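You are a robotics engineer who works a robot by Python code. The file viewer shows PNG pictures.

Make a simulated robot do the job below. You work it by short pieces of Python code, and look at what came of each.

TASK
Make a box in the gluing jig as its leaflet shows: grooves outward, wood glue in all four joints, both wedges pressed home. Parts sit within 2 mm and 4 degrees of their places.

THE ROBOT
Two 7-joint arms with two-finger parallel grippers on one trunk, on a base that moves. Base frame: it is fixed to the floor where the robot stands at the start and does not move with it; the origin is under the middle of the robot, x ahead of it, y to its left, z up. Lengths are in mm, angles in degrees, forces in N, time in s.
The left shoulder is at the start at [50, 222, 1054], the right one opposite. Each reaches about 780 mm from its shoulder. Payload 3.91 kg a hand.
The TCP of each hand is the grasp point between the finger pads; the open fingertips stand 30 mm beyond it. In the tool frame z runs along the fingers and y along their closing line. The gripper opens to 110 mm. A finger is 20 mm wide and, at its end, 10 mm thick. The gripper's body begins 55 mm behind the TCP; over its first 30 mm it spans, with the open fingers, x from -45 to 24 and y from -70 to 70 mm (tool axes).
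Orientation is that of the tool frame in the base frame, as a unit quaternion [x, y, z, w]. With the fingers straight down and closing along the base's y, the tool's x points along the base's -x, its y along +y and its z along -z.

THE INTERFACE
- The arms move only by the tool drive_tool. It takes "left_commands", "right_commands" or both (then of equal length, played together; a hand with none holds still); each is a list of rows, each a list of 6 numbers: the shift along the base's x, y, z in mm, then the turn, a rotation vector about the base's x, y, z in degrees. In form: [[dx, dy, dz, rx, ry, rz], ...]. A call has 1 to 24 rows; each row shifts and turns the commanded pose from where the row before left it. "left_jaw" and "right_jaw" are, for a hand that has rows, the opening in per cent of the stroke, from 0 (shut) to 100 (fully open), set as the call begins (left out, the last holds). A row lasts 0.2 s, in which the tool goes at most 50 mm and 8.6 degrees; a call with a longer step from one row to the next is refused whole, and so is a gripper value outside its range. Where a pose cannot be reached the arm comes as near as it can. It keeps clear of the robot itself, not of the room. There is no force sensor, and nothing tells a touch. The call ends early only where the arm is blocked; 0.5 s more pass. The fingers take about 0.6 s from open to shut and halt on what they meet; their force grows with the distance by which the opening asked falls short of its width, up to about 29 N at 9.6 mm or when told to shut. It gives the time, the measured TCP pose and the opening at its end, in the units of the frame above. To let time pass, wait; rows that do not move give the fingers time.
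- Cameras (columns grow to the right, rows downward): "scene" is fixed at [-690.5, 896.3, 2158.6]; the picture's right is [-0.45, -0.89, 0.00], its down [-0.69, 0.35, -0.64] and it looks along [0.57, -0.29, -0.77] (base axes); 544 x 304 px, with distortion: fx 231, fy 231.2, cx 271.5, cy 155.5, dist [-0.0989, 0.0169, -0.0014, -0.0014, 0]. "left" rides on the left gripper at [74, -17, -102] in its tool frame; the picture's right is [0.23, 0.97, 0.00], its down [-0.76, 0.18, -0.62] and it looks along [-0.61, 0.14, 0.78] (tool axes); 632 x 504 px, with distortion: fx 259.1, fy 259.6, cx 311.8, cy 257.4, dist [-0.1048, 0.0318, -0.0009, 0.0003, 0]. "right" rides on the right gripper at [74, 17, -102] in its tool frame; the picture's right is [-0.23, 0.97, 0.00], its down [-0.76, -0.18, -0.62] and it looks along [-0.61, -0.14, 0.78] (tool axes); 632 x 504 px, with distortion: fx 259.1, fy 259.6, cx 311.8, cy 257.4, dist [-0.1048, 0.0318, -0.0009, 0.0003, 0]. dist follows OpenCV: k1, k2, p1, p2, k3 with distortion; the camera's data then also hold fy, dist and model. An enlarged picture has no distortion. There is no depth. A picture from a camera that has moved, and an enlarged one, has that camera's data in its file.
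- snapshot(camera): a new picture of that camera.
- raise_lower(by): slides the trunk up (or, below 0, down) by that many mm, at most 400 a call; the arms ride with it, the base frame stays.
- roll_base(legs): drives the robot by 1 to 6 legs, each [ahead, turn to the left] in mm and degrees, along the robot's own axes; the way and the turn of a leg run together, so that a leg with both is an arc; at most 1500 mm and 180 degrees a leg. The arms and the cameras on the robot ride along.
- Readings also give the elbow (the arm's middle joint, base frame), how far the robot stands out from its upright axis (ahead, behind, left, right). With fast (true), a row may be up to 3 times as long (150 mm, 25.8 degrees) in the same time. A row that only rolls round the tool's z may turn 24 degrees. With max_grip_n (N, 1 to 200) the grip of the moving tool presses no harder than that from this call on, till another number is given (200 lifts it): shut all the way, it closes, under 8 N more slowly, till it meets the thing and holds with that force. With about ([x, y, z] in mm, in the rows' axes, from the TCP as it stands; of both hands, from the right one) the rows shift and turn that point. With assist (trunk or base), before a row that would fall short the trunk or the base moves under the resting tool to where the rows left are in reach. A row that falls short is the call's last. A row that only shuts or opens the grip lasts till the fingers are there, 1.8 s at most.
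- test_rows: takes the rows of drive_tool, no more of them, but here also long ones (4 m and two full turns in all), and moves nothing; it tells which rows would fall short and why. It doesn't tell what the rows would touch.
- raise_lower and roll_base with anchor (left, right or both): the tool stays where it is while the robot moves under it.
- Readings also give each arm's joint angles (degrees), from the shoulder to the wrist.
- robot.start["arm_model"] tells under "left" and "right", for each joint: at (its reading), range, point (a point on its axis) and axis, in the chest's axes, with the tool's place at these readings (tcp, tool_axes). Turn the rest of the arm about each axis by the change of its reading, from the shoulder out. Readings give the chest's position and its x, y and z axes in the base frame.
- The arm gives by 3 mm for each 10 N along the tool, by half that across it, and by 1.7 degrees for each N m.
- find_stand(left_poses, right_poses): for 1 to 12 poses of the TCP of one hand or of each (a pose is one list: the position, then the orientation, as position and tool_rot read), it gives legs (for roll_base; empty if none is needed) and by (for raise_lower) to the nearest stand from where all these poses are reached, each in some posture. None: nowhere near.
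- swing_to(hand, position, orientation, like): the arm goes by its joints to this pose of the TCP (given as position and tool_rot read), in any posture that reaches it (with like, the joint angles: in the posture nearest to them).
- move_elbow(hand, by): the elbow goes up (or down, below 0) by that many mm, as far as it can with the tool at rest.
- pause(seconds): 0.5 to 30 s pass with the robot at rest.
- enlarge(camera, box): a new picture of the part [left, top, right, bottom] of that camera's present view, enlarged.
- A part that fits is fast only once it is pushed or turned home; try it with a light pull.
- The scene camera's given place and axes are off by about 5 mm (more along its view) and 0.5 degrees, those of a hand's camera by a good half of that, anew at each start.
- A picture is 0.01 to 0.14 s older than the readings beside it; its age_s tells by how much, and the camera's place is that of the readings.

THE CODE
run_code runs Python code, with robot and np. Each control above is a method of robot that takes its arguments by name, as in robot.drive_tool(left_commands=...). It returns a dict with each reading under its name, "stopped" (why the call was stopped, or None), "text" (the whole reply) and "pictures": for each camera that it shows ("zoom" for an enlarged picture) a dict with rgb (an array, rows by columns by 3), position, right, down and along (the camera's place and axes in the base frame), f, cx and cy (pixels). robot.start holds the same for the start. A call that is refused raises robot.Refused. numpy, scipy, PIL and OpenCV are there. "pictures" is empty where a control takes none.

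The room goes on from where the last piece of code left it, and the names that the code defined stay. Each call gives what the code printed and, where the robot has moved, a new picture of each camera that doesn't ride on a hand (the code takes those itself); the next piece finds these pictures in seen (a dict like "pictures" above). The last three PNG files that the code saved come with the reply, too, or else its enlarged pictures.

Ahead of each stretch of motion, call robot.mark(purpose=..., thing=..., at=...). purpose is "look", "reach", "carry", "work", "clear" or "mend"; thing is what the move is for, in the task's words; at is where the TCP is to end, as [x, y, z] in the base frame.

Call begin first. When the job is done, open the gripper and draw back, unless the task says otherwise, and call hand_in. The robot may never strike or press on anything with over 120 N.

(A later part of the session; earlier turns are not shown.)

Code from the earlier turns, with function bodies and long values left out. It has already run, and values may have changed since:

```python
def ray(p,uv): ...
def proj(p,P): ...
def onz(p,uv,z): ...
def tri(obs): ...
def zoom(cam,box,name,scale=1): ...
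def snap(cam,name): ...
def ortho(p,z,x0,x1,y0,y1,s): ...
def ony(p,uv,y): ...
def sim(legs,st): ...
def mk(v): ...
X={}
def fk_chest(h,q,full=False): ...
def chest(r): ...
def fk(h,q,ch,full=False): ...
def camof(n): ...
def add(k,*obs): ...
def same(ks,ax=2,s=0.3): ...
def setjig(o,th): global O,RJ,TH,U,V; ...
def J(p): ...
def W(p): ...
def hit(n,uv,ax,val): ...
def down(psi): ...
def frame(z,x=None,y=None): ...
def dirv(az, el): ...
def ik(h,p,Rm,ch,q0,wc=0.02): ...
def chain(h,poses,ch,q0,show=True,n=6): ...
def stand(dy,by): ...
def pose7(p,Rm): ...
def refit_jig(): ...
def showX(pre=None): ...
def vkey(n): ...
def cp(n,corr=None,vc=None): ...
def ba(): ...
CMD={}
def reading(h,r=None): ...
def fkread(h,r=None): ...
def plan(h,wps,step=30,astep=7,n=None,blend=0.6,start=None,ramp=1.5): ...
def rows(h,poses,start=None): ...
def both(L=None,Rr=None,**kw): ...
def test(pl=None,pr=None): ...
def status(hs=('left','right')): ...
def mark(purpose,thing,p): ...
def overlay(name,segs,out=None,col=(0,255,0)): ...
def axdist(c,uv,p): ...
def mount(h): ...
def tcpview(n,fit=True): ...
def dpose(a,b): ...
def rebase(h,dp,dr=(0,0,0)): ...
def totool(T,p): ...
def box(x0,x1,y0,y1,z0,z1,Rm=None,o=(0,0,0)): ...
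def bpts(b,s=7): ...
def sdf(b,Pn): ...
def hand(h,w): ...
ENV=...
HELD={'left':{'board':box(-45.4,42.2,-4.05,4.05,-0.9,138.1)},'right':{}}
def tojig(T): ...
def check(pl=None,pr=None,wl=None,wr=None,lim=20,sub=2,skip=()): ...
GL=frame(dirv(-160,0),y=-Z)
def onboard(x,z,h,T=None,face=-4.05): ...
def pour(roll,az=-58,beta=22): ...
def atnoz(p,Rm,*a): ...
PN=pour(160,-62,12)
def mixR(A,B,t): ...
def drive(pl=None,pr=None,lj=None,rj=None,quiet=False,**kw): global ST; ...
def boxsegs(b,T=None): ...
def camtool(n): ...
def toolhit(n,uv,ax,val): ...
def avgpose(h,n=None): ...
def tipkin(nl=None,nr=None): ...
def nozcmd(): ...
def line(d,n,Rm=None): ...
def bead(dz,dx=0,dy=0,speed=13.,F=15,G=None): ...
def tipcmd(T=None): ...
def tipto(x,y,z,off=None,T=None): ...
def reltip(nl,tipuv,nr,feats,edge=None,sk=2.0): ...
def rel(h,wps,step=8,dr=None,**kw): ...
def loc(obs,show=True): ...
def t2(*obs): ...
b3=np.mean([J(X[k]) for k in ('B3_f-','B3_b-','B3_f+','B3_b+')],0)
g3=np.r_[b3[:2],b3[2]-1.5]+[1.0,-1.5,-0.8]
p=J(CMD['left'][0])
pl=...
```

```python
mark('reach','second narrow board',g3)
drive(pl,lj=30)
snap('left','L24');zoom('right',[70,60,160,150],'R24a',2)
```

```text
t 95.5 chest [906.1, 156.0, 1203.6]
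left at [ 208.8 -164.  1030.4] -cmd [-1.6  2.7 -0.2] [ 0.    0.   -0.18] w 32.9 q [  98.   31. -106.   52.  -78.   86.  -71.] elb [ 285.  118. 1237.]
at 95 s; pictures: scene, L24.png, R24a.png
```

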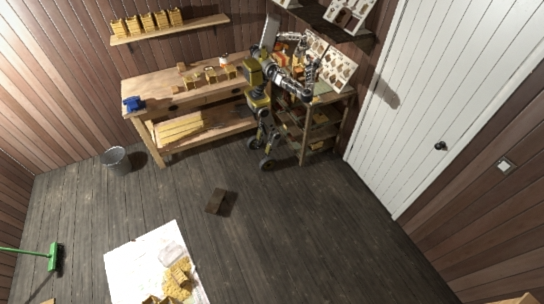

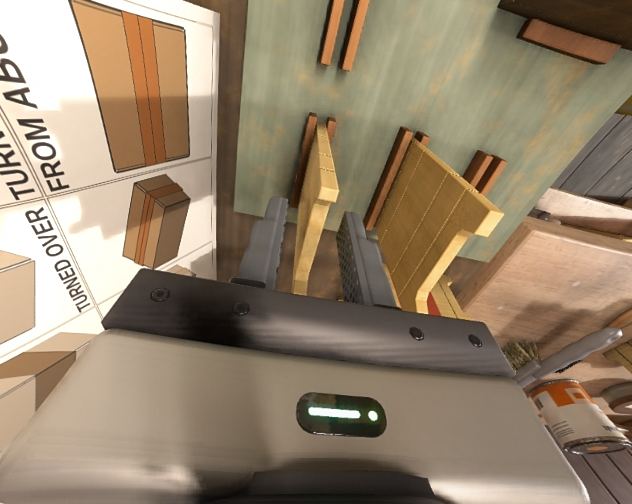

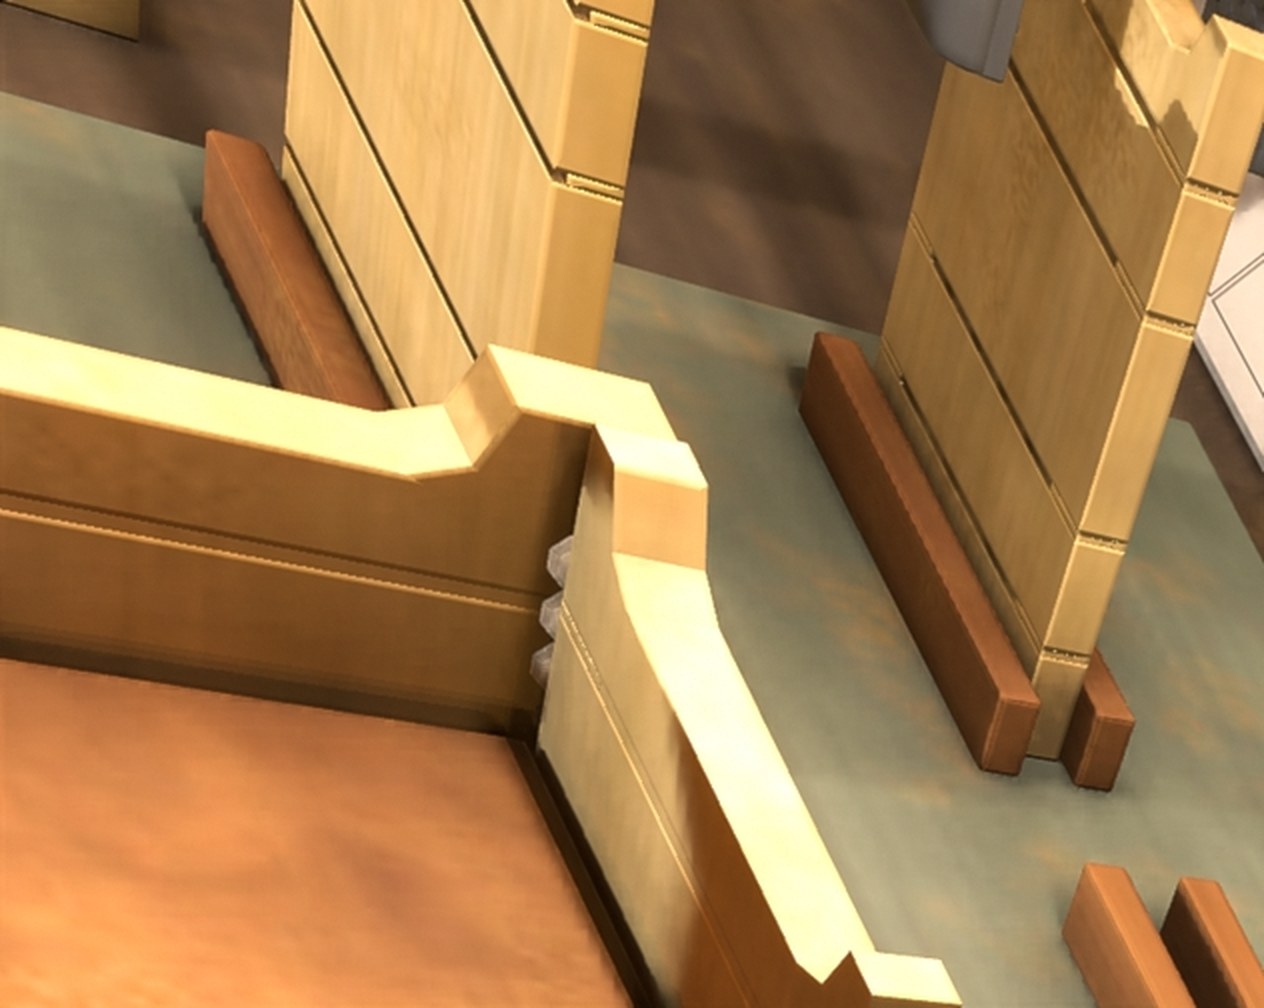

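```python
drive([CMD['left']],lj=0)
zoom('left',[270,90,390,230],'L25a',2)
```

```text
t 96.2 chest [906.1, 156.0, 1203.6]
left at [ 208.8 -164.2 1030.3] -cmd [-1.6  2.5 -0.3] [ 0.    0.   -0.18] w 6.9 q [  98.   31. -106.   52.  -78.   86.  -71.] elb [ 285.  118. 1237.]
at 96 s; pictures: scene, L25a.png
```

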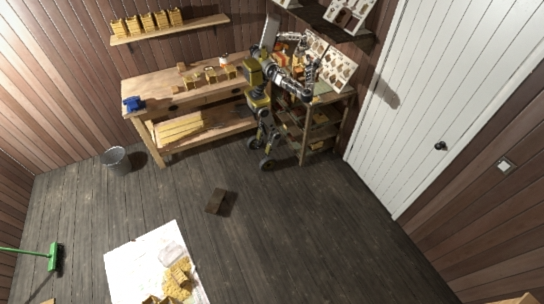

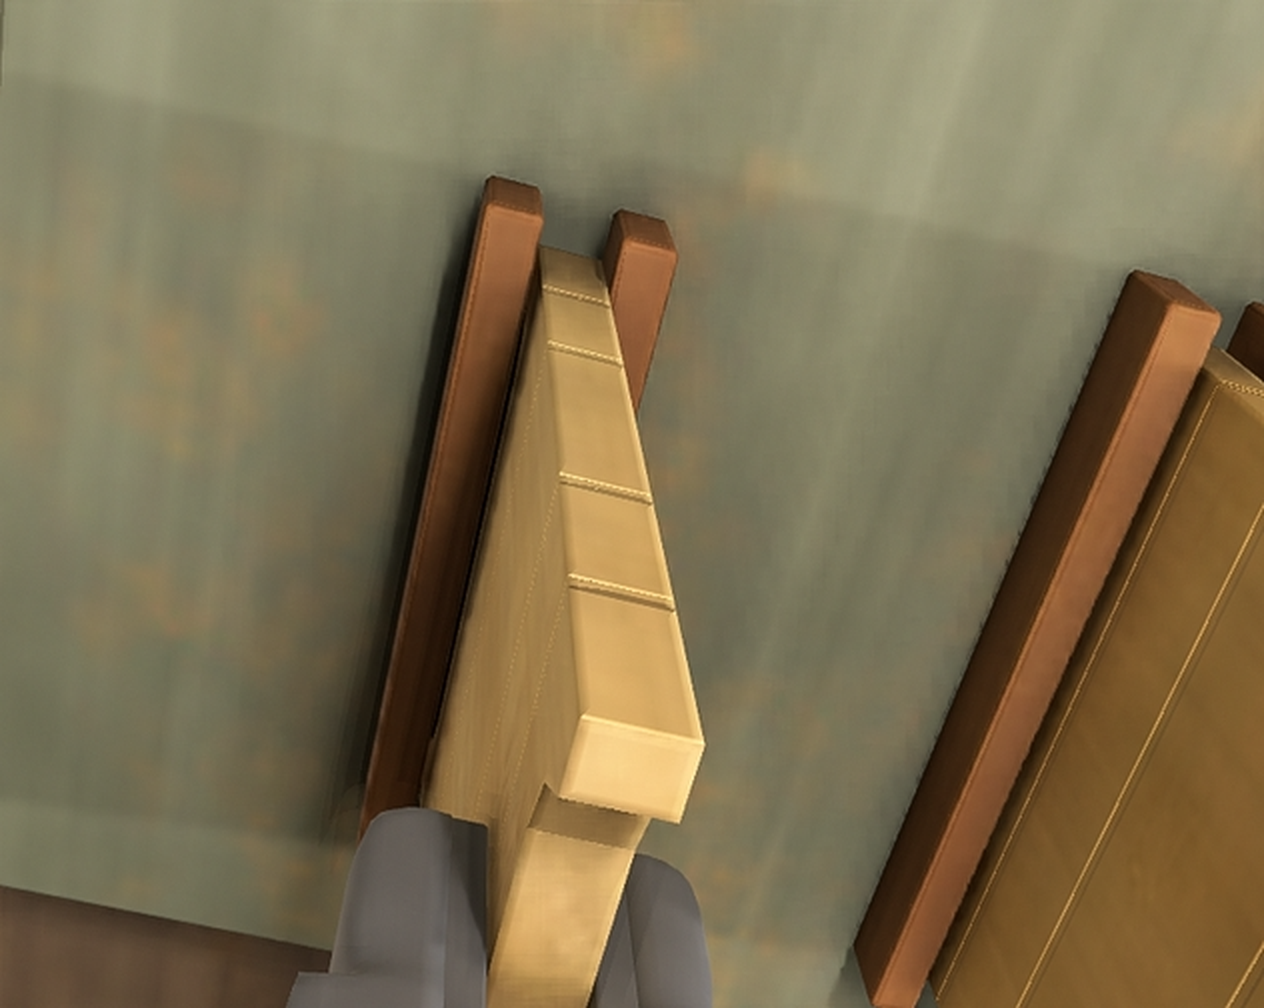

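```python
zt_=avgpose('left','L25a')[0][2]-b3[2];print('top z in tool',zt_.round(1))
print([toolhit('L25a',uv,2,zt_).round(1) for uv in [(705,744),(583,714)]],[toolhit('L25a',uv,2,zt_+139).round(1) for uv in [(601,262),(541,245)]])
xe=toolhit('L25a',(705,744),2,zt_)[0]
HELD['left']={'board':box(xe-71.5,xe,-4.05,4.05,zt_,zt_+139)};ENV.pop('B3')
xc=xe-35.75;p=J(CMD['left'][0])
nf=np.array([xc-4.5,44.5,951+139+zt_])
pl=plan('left',[(p+[0,0,28],down(180),14),((118,-140,1105),down(180)),((104,-60,1124),down(180)),((96,72,1124),down(180)),((20,78,1116),down(180)),((nf[0],62,1098),down(180),22),(nf,down(180),12)],step=36,blend=.55)
check(pl,lim=22,skip=('h4',));test(pl)
```

```text
top z in tool -2.1
[array([35.4,  4.1, -2.1]), array([35.6, -3.8, -2.1])] [array([ 35.6,   3.4, 136.9]), array([ 35.7,  -4.2, 136.9])]
clearance [((3.0, 0.5), ('L:board', 'mat')), ((4.0, 15.0), ('L:board', 'fence')), ((4.4, 17.0), ('L:board', 'A')), ((5.1, 18.0), ('L:board', 'core')), ((11.0, 18.0), ('L:board', 'railF')), ((14.0, 0.5), ('L:board', 'shelf')), ((19.3, 7.0), ('L:board', 'B2'))]
18 rows: every row is in reach
at 96 s; pictures: scene
```

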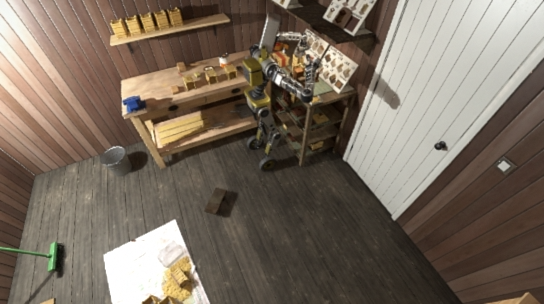

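```python
pl=plan('left',[(p+[0,0,28],down(180),14),((116,-145,1105),down(180)),((102,-60,1124),down(180)),((96,74,1124),down(180)),((4,82,1120),down(180)),((nf[0]-4,62,1100),down(180),20),(nf,down(180),11)],step=36,blend=.55)
check(pl,lim=22,skip=('h4',))
mark('carry','second narrow board',nf)
drive(pl)
zoom('left',[150,30,400,250],'L26a',2);zoom('right',[0,10,170,240],'R26a',2)
```

```text
clearance [((3.0, 0.5), ('L:board', 'mat')), ((4.5, 19.0), ('L:board', 'A')), ((5.1, 19.0), ('L:board', 'core')), ((10.8, 15.5), ('L:board', 'fence')), ((11.0, 19.0), ('L:board', 'railF')), ((14.0, 0.5), ('L:board', 'shelf')), ((21.0, 17.5), ('L:board', 'wblock'))]
t 100.3 chest [906.0, 155.9, 1203.3]
left at [  -6.    44.7 1087.2] -cmd [-1.2  0.2 -0.7] [ 0.    0.   -0.18] w 6.9 q [ 114.   28. -102.  109.  -70.   83.  -13.] elb [ 269.  124. 1308.]
at 100 s; pictures: scene, L26a.png, R26a.png
```

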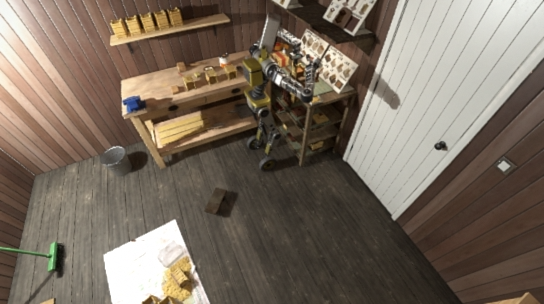

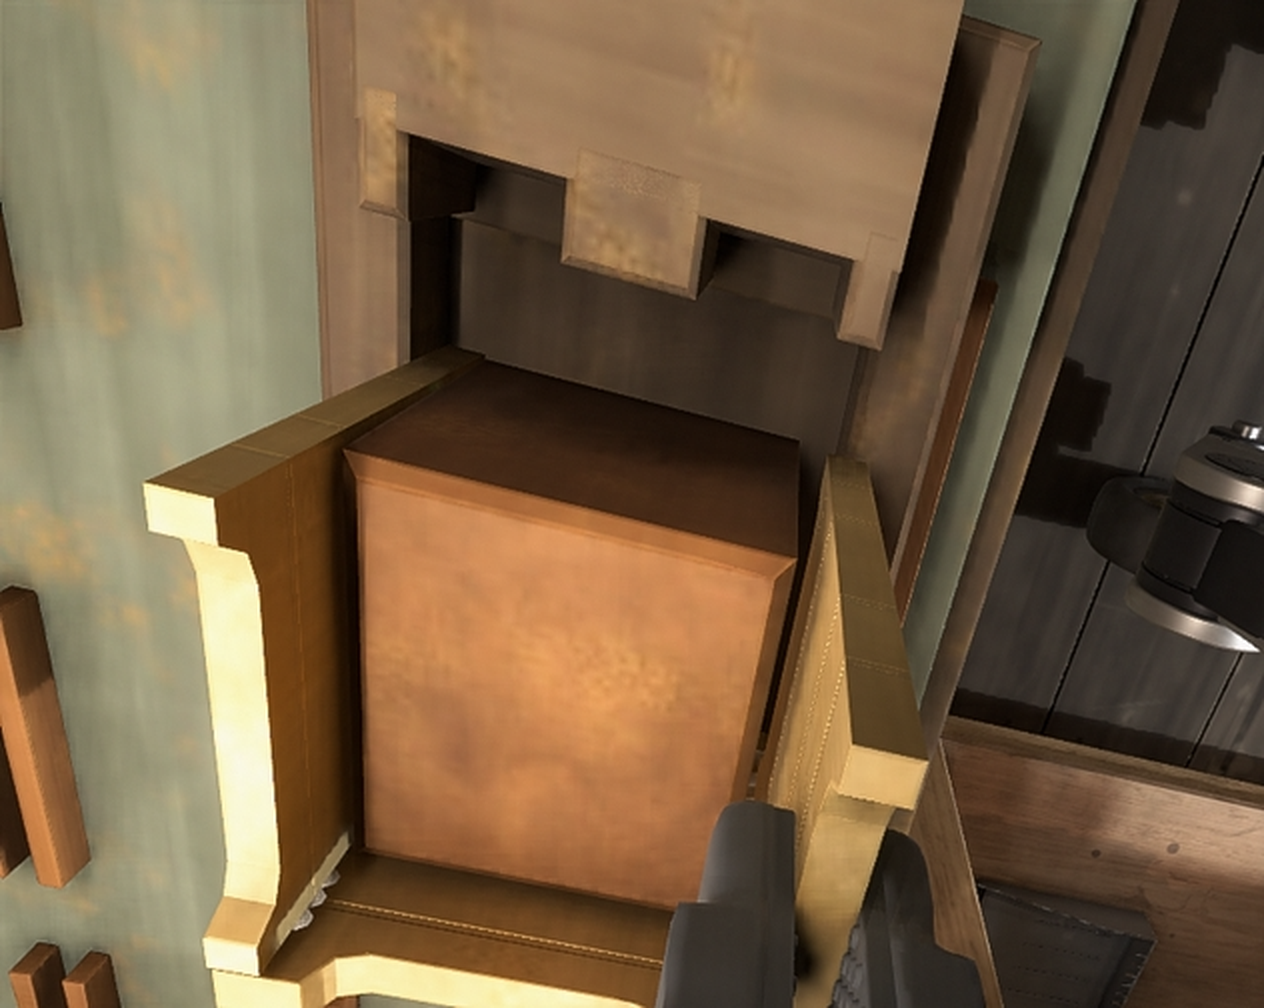

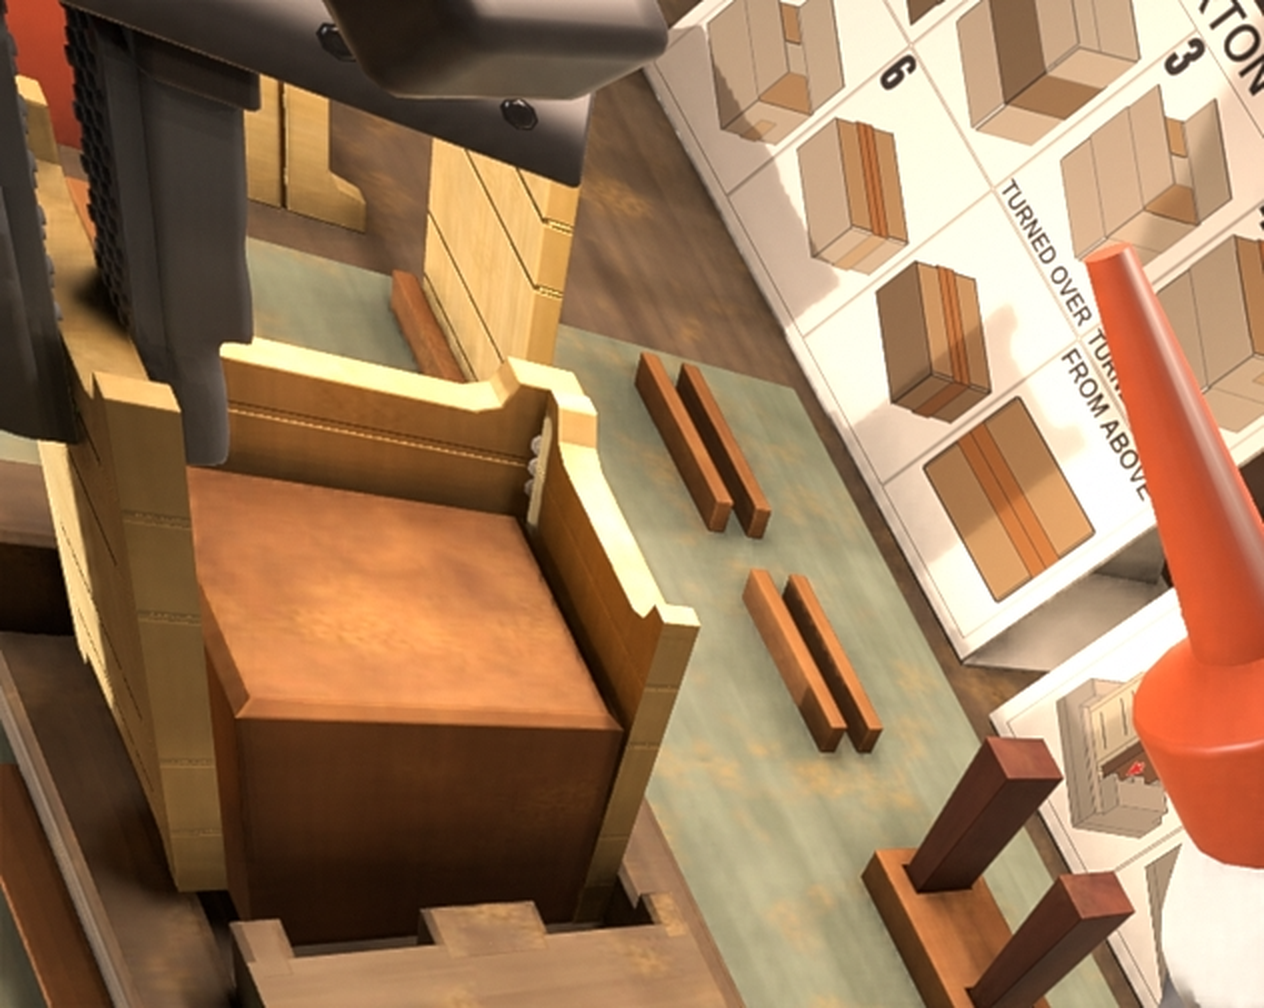

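```python
TL=loc([('L26a','core_b-',(344,450)),('L26a','core_f-',(797,558)),('L26a','rail_f-',(1042,41)),('L26a','wb_mid_f',(697,299)),('L26a','wb_mid_b',(561,263)),('L26a','wb_b+',(359,207)),('L26a',(-35.35,35.35,910.7),(799,440)),('L26a',(-35.35,-35.35,910.7),(483,362))])
z0=TL[0][2]+2.1
print('Nf top',hit('L26a',(851,745),2,z0),hit('L26a',(928,763),2,z0),'bottom',hit('L26a',(829,455),2,z0-139),hit('L26a',(867,463),2,z0-139))
print('Nb top',t2(('L26a',(217,499)),('R26a',(665,623))),t2(('L26a',(143,482)),('R26a',(699,626))),hit('L26a',(217,499),2,1050),'far',hit('L26a',(258,976),2,1050),hit('L26a',(205,968),2,1050),'bottom',hit('L26a',(487,356),2,911),hit('L26a',(450,347),2,911))
print('Nf right cam',t2(('L26a',(851,745)),('R26a',(180,412))),t2(('L26a',(829,455)),('R26a',(227,888))))
print('ledge',[hit('L26a',uv,2,923.5) for uv in [(470,221),(560,243),(705,292),(835,319),(490,165),(725,233)]])
print('ribs',[hit('L26a',uv,2,970.4) for uv in [(396,130),(571,177),(700,216),(852,258)]])
```

```text
loc max res mm 0.77 tcp [  -5.5   43.6 1087.8] -cmd [-0.7 -0.9 -0.1] [ 0.28 -0.   -0.29]
Nf top [ -40.9   39.7 1089.9] [ -40.7   47.8 1089.9] bottom [-41.1  40.4 950.9] [-41.4  48.2 950.9]
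Nb top (array([ -37.9,  -37.3, 1051. ]), [0.9, 0.9]) (array([ -37.9,  -45. , 1051.3]), [0.5, 0.5]) [ -37.6  -36.7 1050. ] far [  34.7  -37.7 1050. ] [  35.   -45.8 1050. ] bottom [-36.3 -35.2 911. ] [-36.2 -43.2 911. ]
Nf right cam (array([ -41.4,   39.5, 1091.1]), [0.1, 0.1]) (array([-41.3,  40. , 951. ]), [0.4, 0.4])
ledge [array([-60.7, -36.9, 923.5]), array([-61.2, -19.2, 923.5]), array([-59.6,  10.4, 923.5]), array([-61. ,  37.4, 923.5]), array([-70.4, -33.4, 923.5]), array([-70.1,  12.6, 923.5])]
ribs [array([-73.8, -37.9, 970.4]), array([-74.1, -10.6, 970.4]), array([-73.8,  10.4, 970.4]), array([-73.9,  35.9, 970.4])]
at 100 s; pictures: none, as the robot has not moved
```

```python
pl=rel('left',[(0.8,-3.9,-3),(0.8,-3.9,-8),(1.2,-3.9,-38.3)],step=5,dr=[-0.25,-0.1,0.25],ramp=1,blend=.3)
mark('carry','second narrow board',J(pl[-1][0]));drive(pl)
zoom('left',[150,30,400,250],'L27a',2);zoom('right',[0,10,170,240],'R27a',2)
```

```text
t 102.8 chest [906.1, 156.0, 1203.3]
left at [  -3.6   42.5 1048.9] -cmd [ 0.1  1.9 -0.7] [-0.21  0.09 -0.08] w 6.9 q [ 110.   28. -106.  111.  -76.   79.  -11.] elb [ 273.  119. 1291.]
at 103 s; pictures: scene, L27a.png, R27a.png
```

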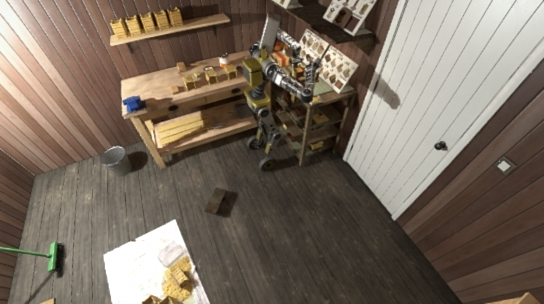

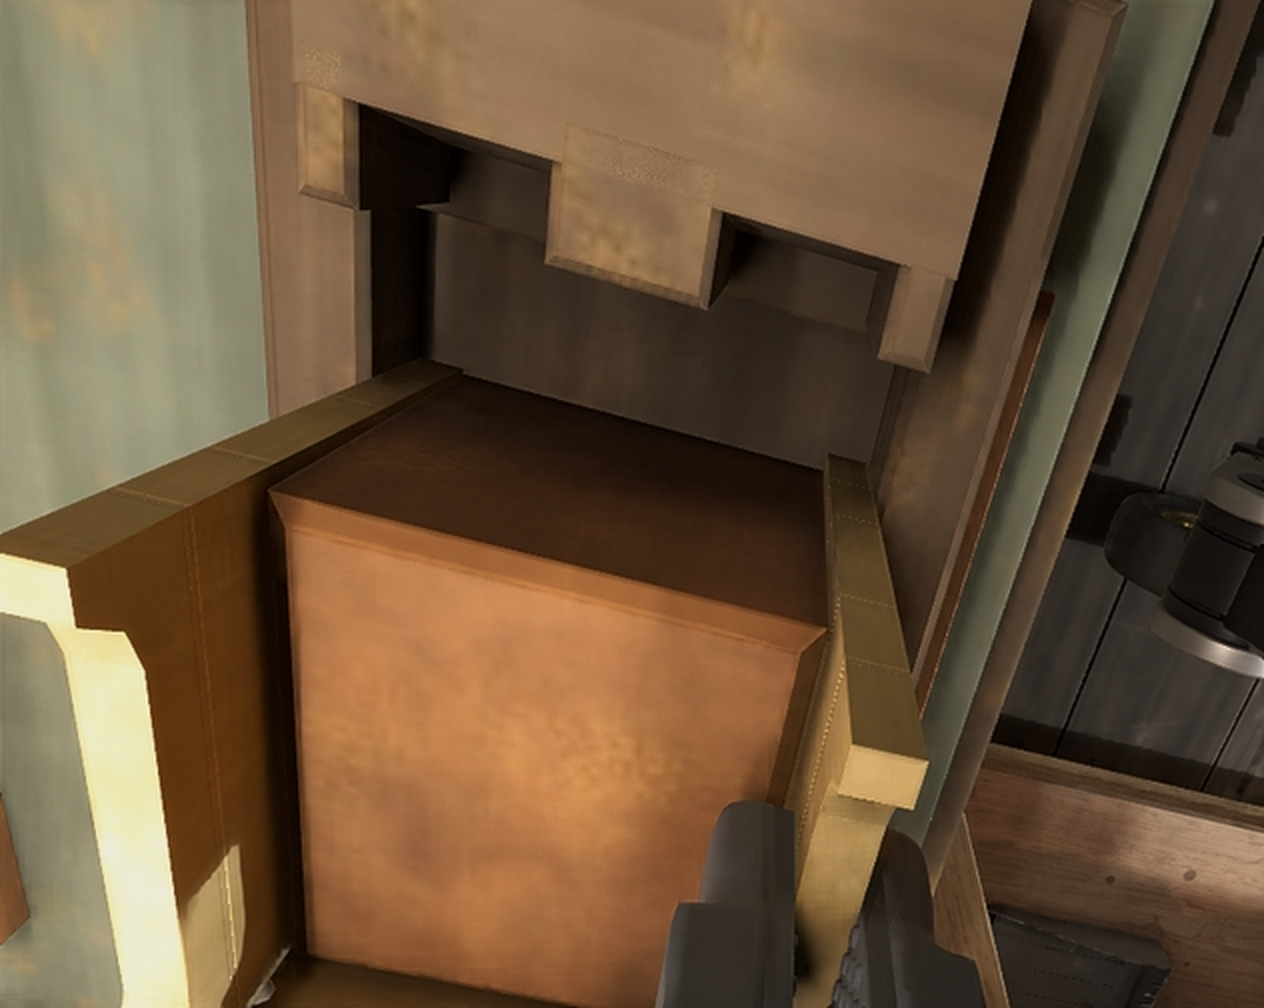

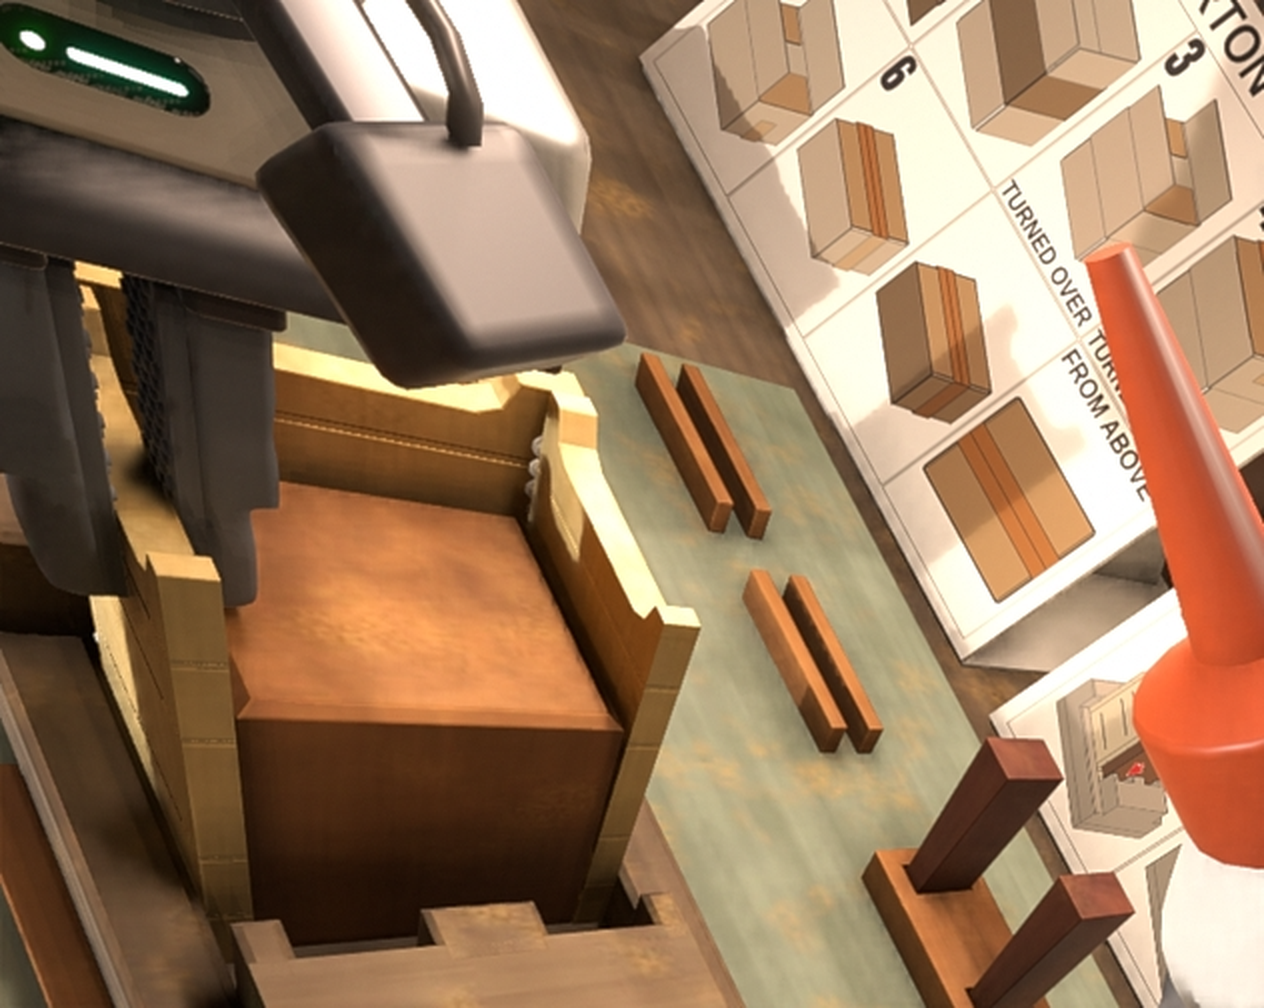

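```python
TL=loc([('L27a','core_b-',(269,491)),('L27a','core_f-',(827,629)),('L27a','wb_mid_f',(709,310)),('L27a','wb_mid_b',(544,264)),('L27a','wb_b+',(298,193)),('L27a','wb_f+',(930,374)),('L27a',(-35.35,35.35,910.7),(823,470)),('L27a',(-35.35,-35.35,910.7),(460,374))])
z0=TL[0][2]+2.1
print('Nf top',hit('L27a',(851,745),2,z0),hit('L27a',(928,763),2,z0),'bottom',hit('L27a',(829,455),2,z0-139),hit('L27a',(865,463),2,z0-139))
print(t2(('L27a',(851,745)),('R27a',(220,582))))
print('Nb',hit('L27a',(67,568),2,1050),hit('L27a',(463,369),2,911),t2(('L27a',(67,568)),('R27a',(665,623))))
```

```text
loc max res mm 0.8 tcp [  -2.8   40.7 1047.9] -cmd [ 0.8  0.1 -1.7] [0.06 0.11 0.09]
Nf top [ -38.1   36.5 1050. ] [ -38.1   44.6 1050. ] bottom [-38.4  36.1 911. ] [-38.7  43.5 911. ]
(array([ -38.7,   36.3, 1051.4]), [0.1, 0.1])
Nb [ -37.7  -36.9 1050. ] [-36.2 -35.5 911. ] (array([ -37.8,  -37.3, 1050.9]), [0.8, 0.8])
at 103 s; pictures: none, as the robot has not moved
```

```python
pl=rel('left',[(3.6,-0.7,0.2)],step=1.8,ramp=1)
mark('work','second narrow board',J(pl[-1][0]));drive(pl)
zoom('left',[150,30,400,250],'L28a',2);zoom('right',[0,10,170,240],'R28a',2)
```

```text
t 103.8 chest [905.8, 156.1, 1203.3]
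left at [   0.8   42.2 1048.6] -cmd [ 0.8  2.3 -1.2] [-0.1   0.44  0.03] w 6.9 q [ 110.   29. -106.  111.  -76.   78.  -12.] elb [ 275.  120. 1289.]
at 104 s; pictures: scene, L28a.png, R28a.png
```

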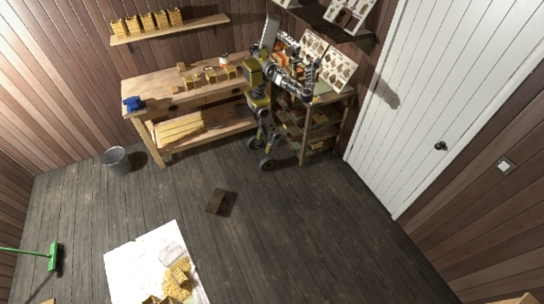

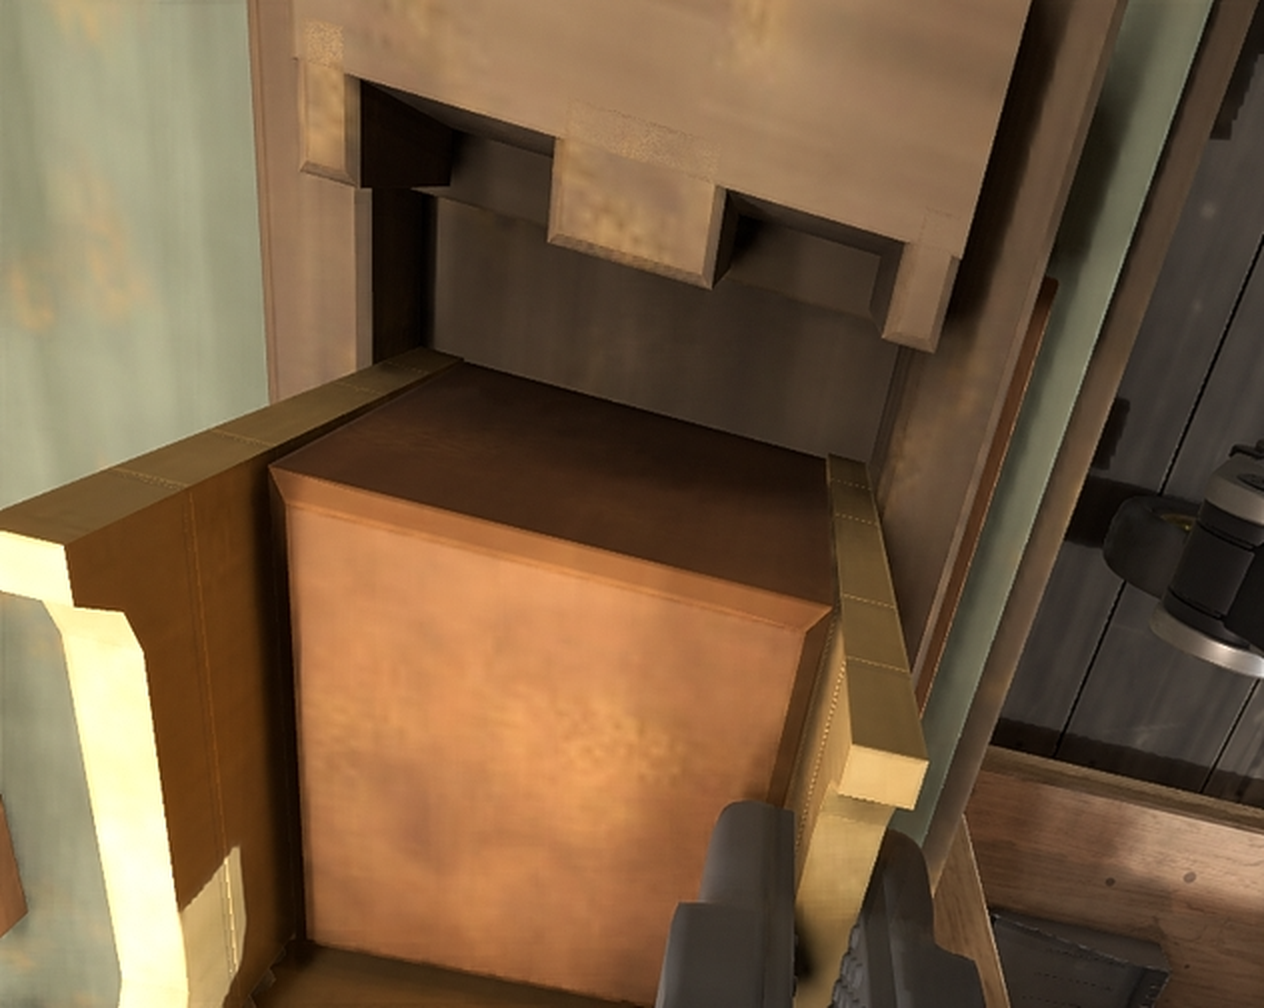

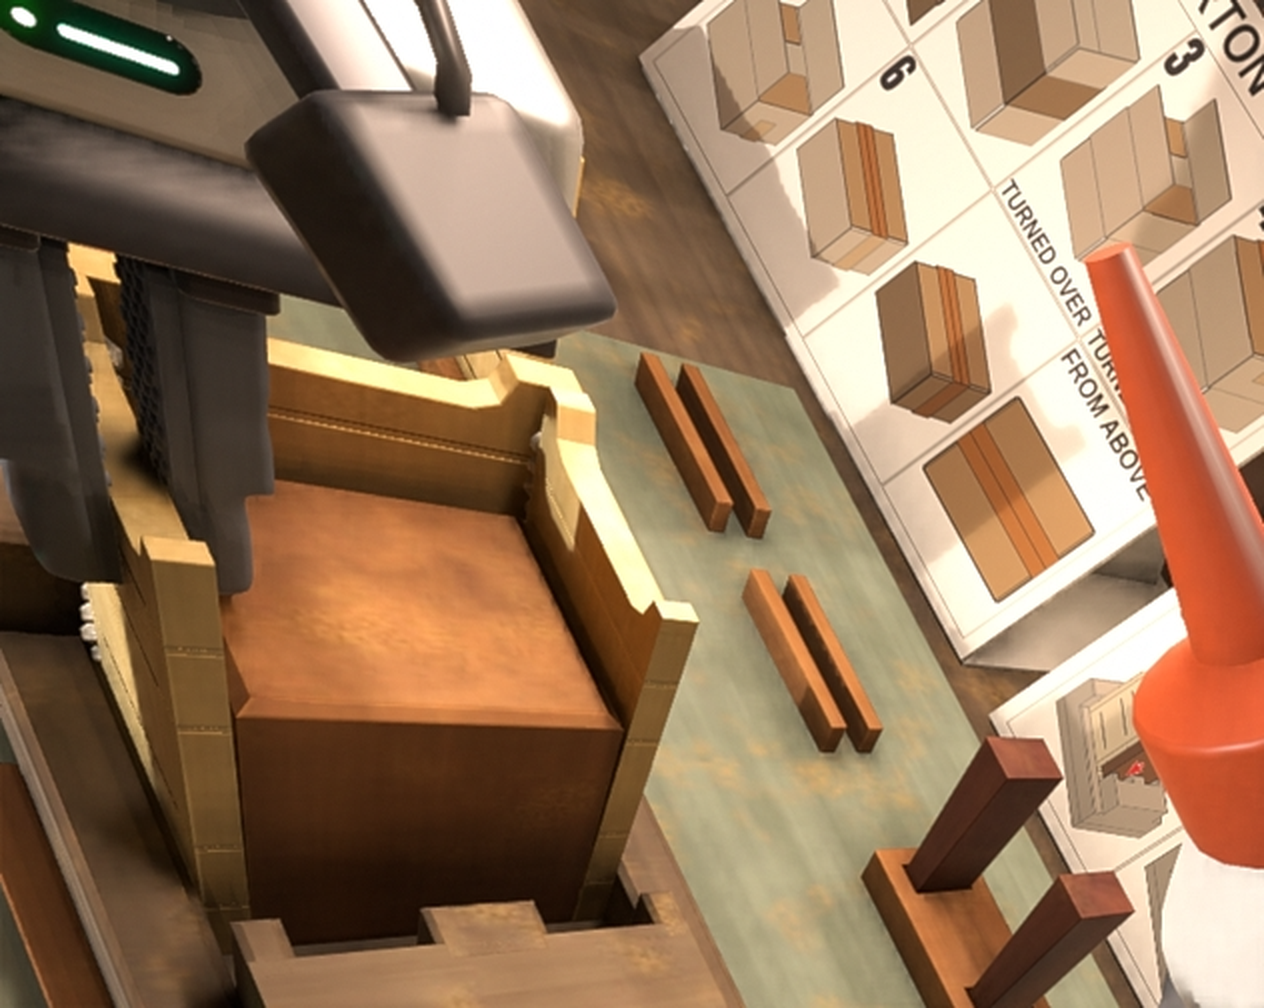

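```python
TL=loc([('L28a','core_b-',(268,467)),('L28a','core_f-',(833,608)),('L28a','wb_mid_f',(712,289)),('L28a','wb_mid_b',(547,242)),('L28a','wb_b+',(300,170)),('L28a','wb_f+',(934,354)),('L28a',(-35.35,35.35,910.7),(826,459)),('L28a',(-35.35,-35.35,910.7),(461,362))])
z0=TL[0][2]+2.1
print('Nf top',hit('L28a',(851,745),2,z0),hit('L28a',(928,763),2,z0),'bottom',hit('L28a',(829,455),2,z0-139),hit('L28a',(865,463),2,z0-139))
print(t2(('L28a',(851,745)),('R28a',(215,564))))
print('Nb',hit('L28a',(66,544),2,1050),hit('L28a',(464,358),2,911),t2(('L28a',(66,544)),('R28a',(662,619))))
print('A horn',hit('R28a',(506,353),2,1050),hit('R27a',(576,371),2,1050),hit('R28a',(573,369),2,1050))
```

```text
loc max res mm 0.8 tcp [   0.1   40.7 1048.1] -cmd [ 0.1  0.8 -1.7] [0.08 0.44 0.1 ]
Nf top [ -35.1   36.5 1050.2] [ -35.1   44.6 1050.2] bottom [-36.2  36.1 911.2] [-36.5  43.4 911.2]
(array([ -36.3,   36. , 1053.1]), [0.0, 0.0])
Nb [ -36.8  -36.8 1050. ] [-35.9 -35.5 911. ] (array([ -37. ,  -37. , 1051.3]), [0.8, 0.8])
A horn [  45.8  -32.6 1050. ] [  45.8  -47.1 1050. ] [  46.2  -46.6 1050. ]
at 104 s; pictures: none, as the robot has not moved
```

```python
ENV['Nf']=box(-36,36,35.9,44.3,911,1051);ENV['A']=box(36,45.5,-44.5,43.8,911,1051);ENV['Nb']=box(-37,36,-45,-35.7,911,1051);HELD['left']={}
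mark('clear','second narrow board',J(CMD['left'][0])+[0,0,50])
drive([CMD['left']],lj=30)
b2=np.mean([J(X[k]) for k in ('B2_f-','B2_b-','B2_f+','B2_b+')],0);print(b2.round(1))
g2=np.r_[b2[:2],b2[2]-1.5]+[1.2,-1.8,0]
p=J(CMD['left'][0])
pl=plan('left',[(p+[0,0,52],down(180),20),((100,-25,1110),down(180)),(g2+[-6,4,56],down(180)),(g2,down(180),18)],step=38,blend=.5)
check(pl,lim=14);test(pl)
mark('reach','second wide board',g2)
drive(pl,lj=30)
zoom('right',[0,10,170,240],'R29a',2)
drive([CMD['left']],lj=0)
zoom('left',[270,85,390,230],'L29a',2)
```

```text
t 104.4 chest [906.2, 156.0, 1203.2]
left at [   0.9   41.1 1047.3] -cmd [ 0.9  1.2 -2.5] [-0.32  0.09  0.03] w 32.7 q [ 110.   29. -106.  111.  -76.   79.  -12.] elb [ 275.  121. 1288.]
[ 209.3  -85.2 1032.9]
clearance [((10.7, 14.0), ('L:fin+1', 'B2')), ((10.7, 14.0), ('L:tip+1', 'B2')), ((11.5, 2.5), ('L:tip+1', 'Nf')), ((11.6, 11.5), ('L:tip-1', 'B2')), ((11.9, 1.0), ('L:fin+1', 'Nf')), ((12.3, 0.5), ('L:fin-1', 'Nf')), ((12.3, 0.5), ('L:tip-1', 'Nf')), ((13.1, 0.5), ('L:tip-1', 'core')), ((13.4, 13.0), ('L:fin-1', 'B2'))]
14 rows: every row is in reach
t 107.7 chest [906.0, 155.6, 1204.0]
left at [ 209.3  -86.6 1032.2] -cmd [-1.3  0.4  0.8] [0.11 0.12 0.17] w 32.7 q [ 104.   47. -108.   82.  -80.   84.  -57.] elb [ 349.  165. 1249.]
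t 108.3 chest [906.0, 155.7, 1204.0]
left at [ 210.4  -86.1 1031.7] -cmd [-0.1  0.9  0.3] [ 0.23  0.12 -0.06] w 7.1 q [ 104.   47. -108.   82.  -79.   84.  -57.] elb [ 349.  165. 1249.]
at 108 s; pictures: scene, R29a.png, L29a.png
```

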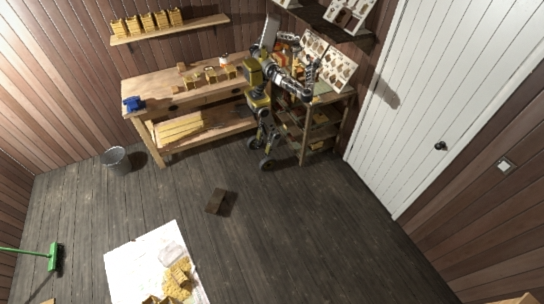

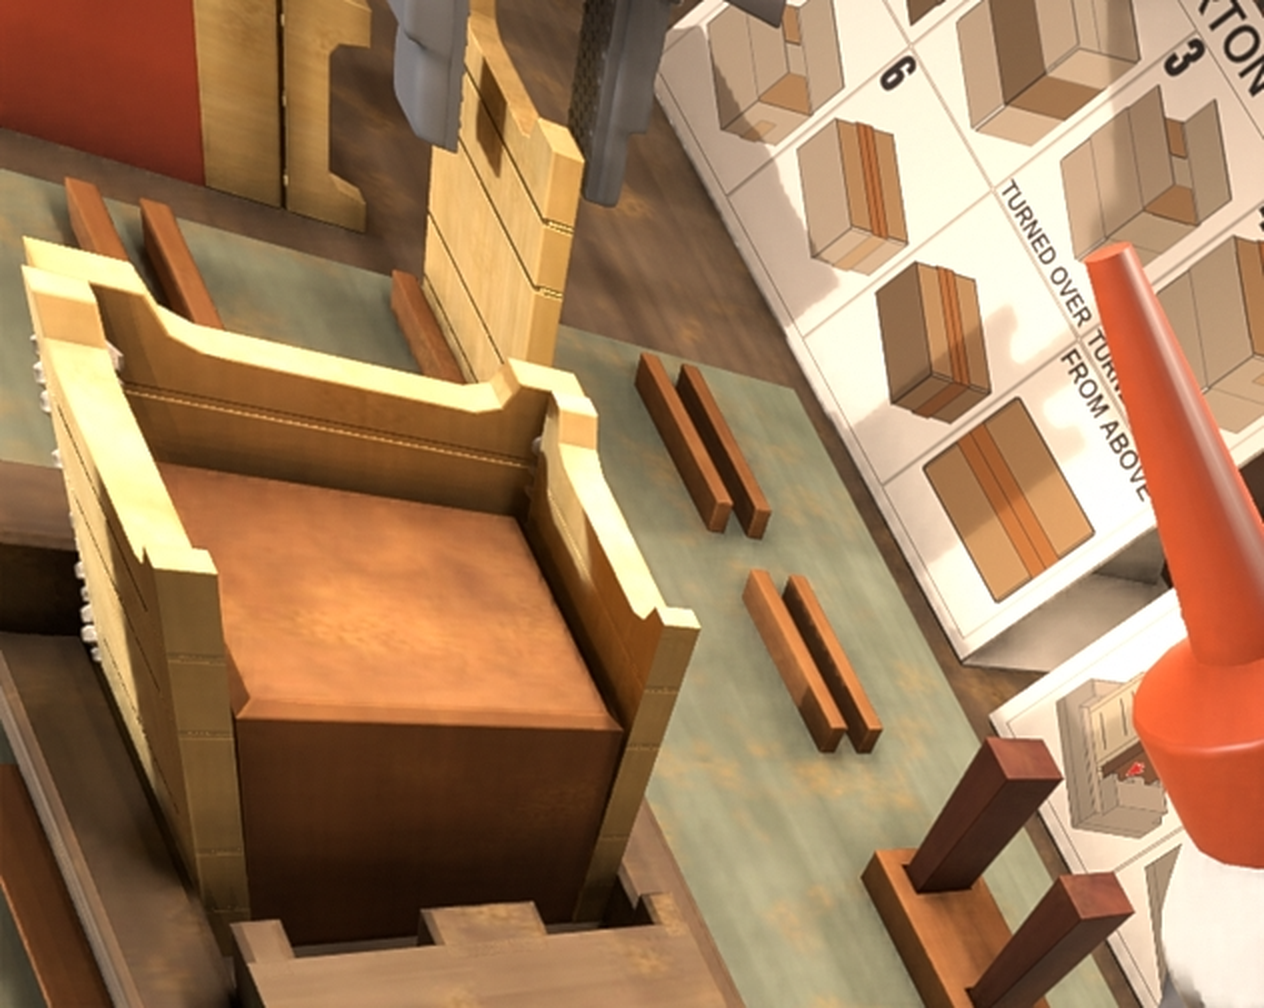

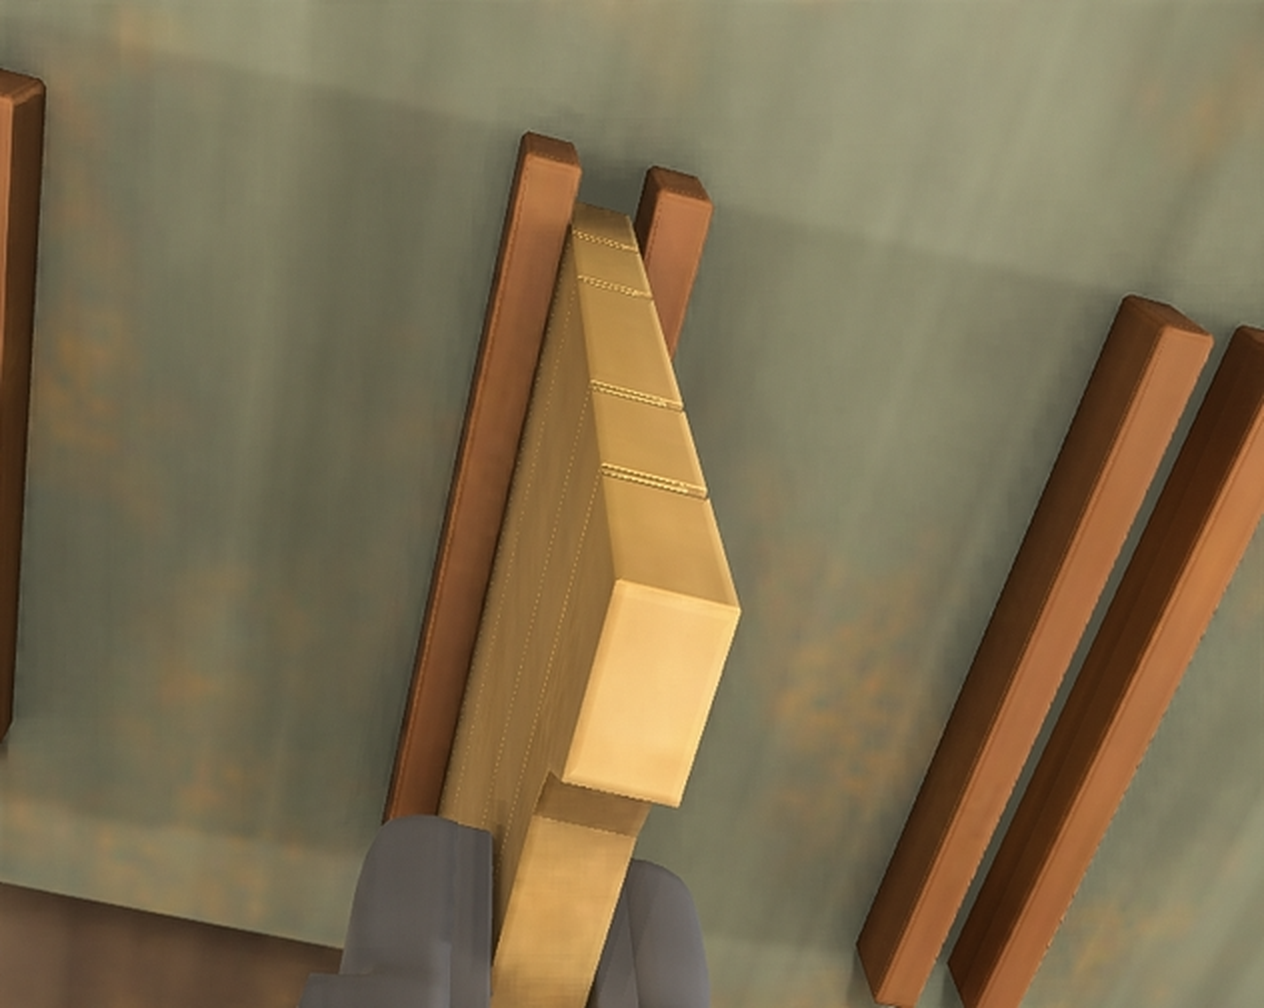

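```python
zt_=avgpose('left','L29a')[0][2]-b2[2];print('top z in tool',zt_.round(1))
print([toolhit('L29a',uv,2,zt_).round(1) for uv in [(741,609),(618,579)]],[toolhit('L29a',uv,2,zt_+139).round(1) for uv in [(628,216),(576,202)]])
xe=toolhit('L29a',(741,609),2,zt_)[0];ZB=zt_
HELD['left']={'board':box(xe-87.6,xe,-4.05,4.05,zt_,zt_+139)};ENV.pop('B2')
XN=xe-4.2;XF=xe-87.6+4.3;print(XN,XF)
gl=np.array([-50,-35,1150.]);p=J(CMD['left'][0])
Lw=[(p+[0,0,30],down(180),15),((208,-10,1135),mixR(down(180),GL,.12)),((165,20,1195),mixR(down(180),GL,.45)),((50,0,1185),mixR(down(180),GL,.85)),(gl,GL)]
s0_=onboard(XN-3,10,20)
Rw=[((-205,-55,1240),pour(90,-54,12)),atnoz(s0_+[-45,0,30],pour(135,-60,12)),atnoz(s0_,PN)]
pl=plan('left',Lw,step=42,astep=7.6);pr=plan('right',Rw,step=40,astep=7.9);print(len(pl),len(pr))
pr=[CMD['right']]*(24-len(pr))+pr;pl=pl+[pl[-1]]*(24-len(pl))
check(pl,pr,lim=25);test(pl,pr)
```

```text
top z in tool -1.6
[array([44.9,  3.7, -1.6]), array([44.9, -4.1, -1.6])] [array([ 44.3,   4.5, 137.4]), array([ 44.3,  -2.3, 137.4])]
40.651226673026386 -38.44877332697361
20 15
clearance [((3.5, 0.5), ('L:board', 'mat')), ((14.5, 0.5), ('L:board', 'shelf')), ((19.3, 24.0), ('R:noztip', 'L:board')), ((19.4, 24.0), ('L:board', 'R:noztip')), ((22.7, 24.0), ('L:fin-1', 'R:noz')), ((22.8, 24.0), ('R:noz', 'L:fin-1')), ((23.2, 24.0), ('L:fin-1', 'R:cap')), ((23.3, 24.0), ('R:cap', 'L:fin-1')), ((24.7, 24.0), ('L:board', 'R:noz')), ((24.7, 24.0), ('L:fin-1', 'R:noztip')), ((24.7, 24.0), ('R:noz', 'L:board')), ((24.7, 24.0), ('R:noztip', 'L:fin-1'))]
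24 rows: every row is in reach
at 108 s; pictures: scene
```

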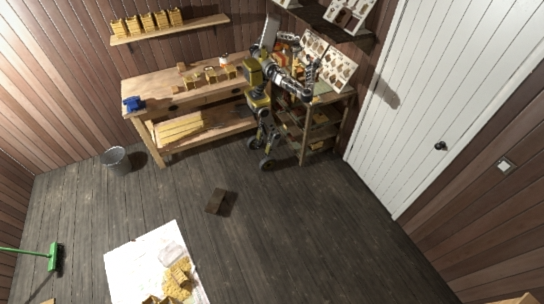

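```python
mark('carry','second wide board and wood glue bottle',gl)
drive(pl,pr)
zoom('left',[220,95,370,225],'L30a',2);snap('right','R30')
print(tipkin('L30a','R30').round(1))
```

```text
t 113.6 chest [904.6, 155.2, 1205.7]
left at [ -48.9  -33.8 1148.4] -cmd [ 1.1  1.2 -1.6] [ 0.31 -0.11  0.13] w 7.1 q [  64.   51.  -70.  115.  -46.   12. -148.] elb [ 366.  194. 1125.]
right at [ -80.6  -45.5 1243.9] -cmd [ 0.6 -1.1  2. ] [-0.21  0.18 -0.15] w 39.4 q [ 100.   35.  -82.  127. -151.   68.  -82.] elb [-454.  121. 1250.]
[ 36.  -27.5  11. ]
at 114 s; pictures: scene, L30a.png, R30.png
```

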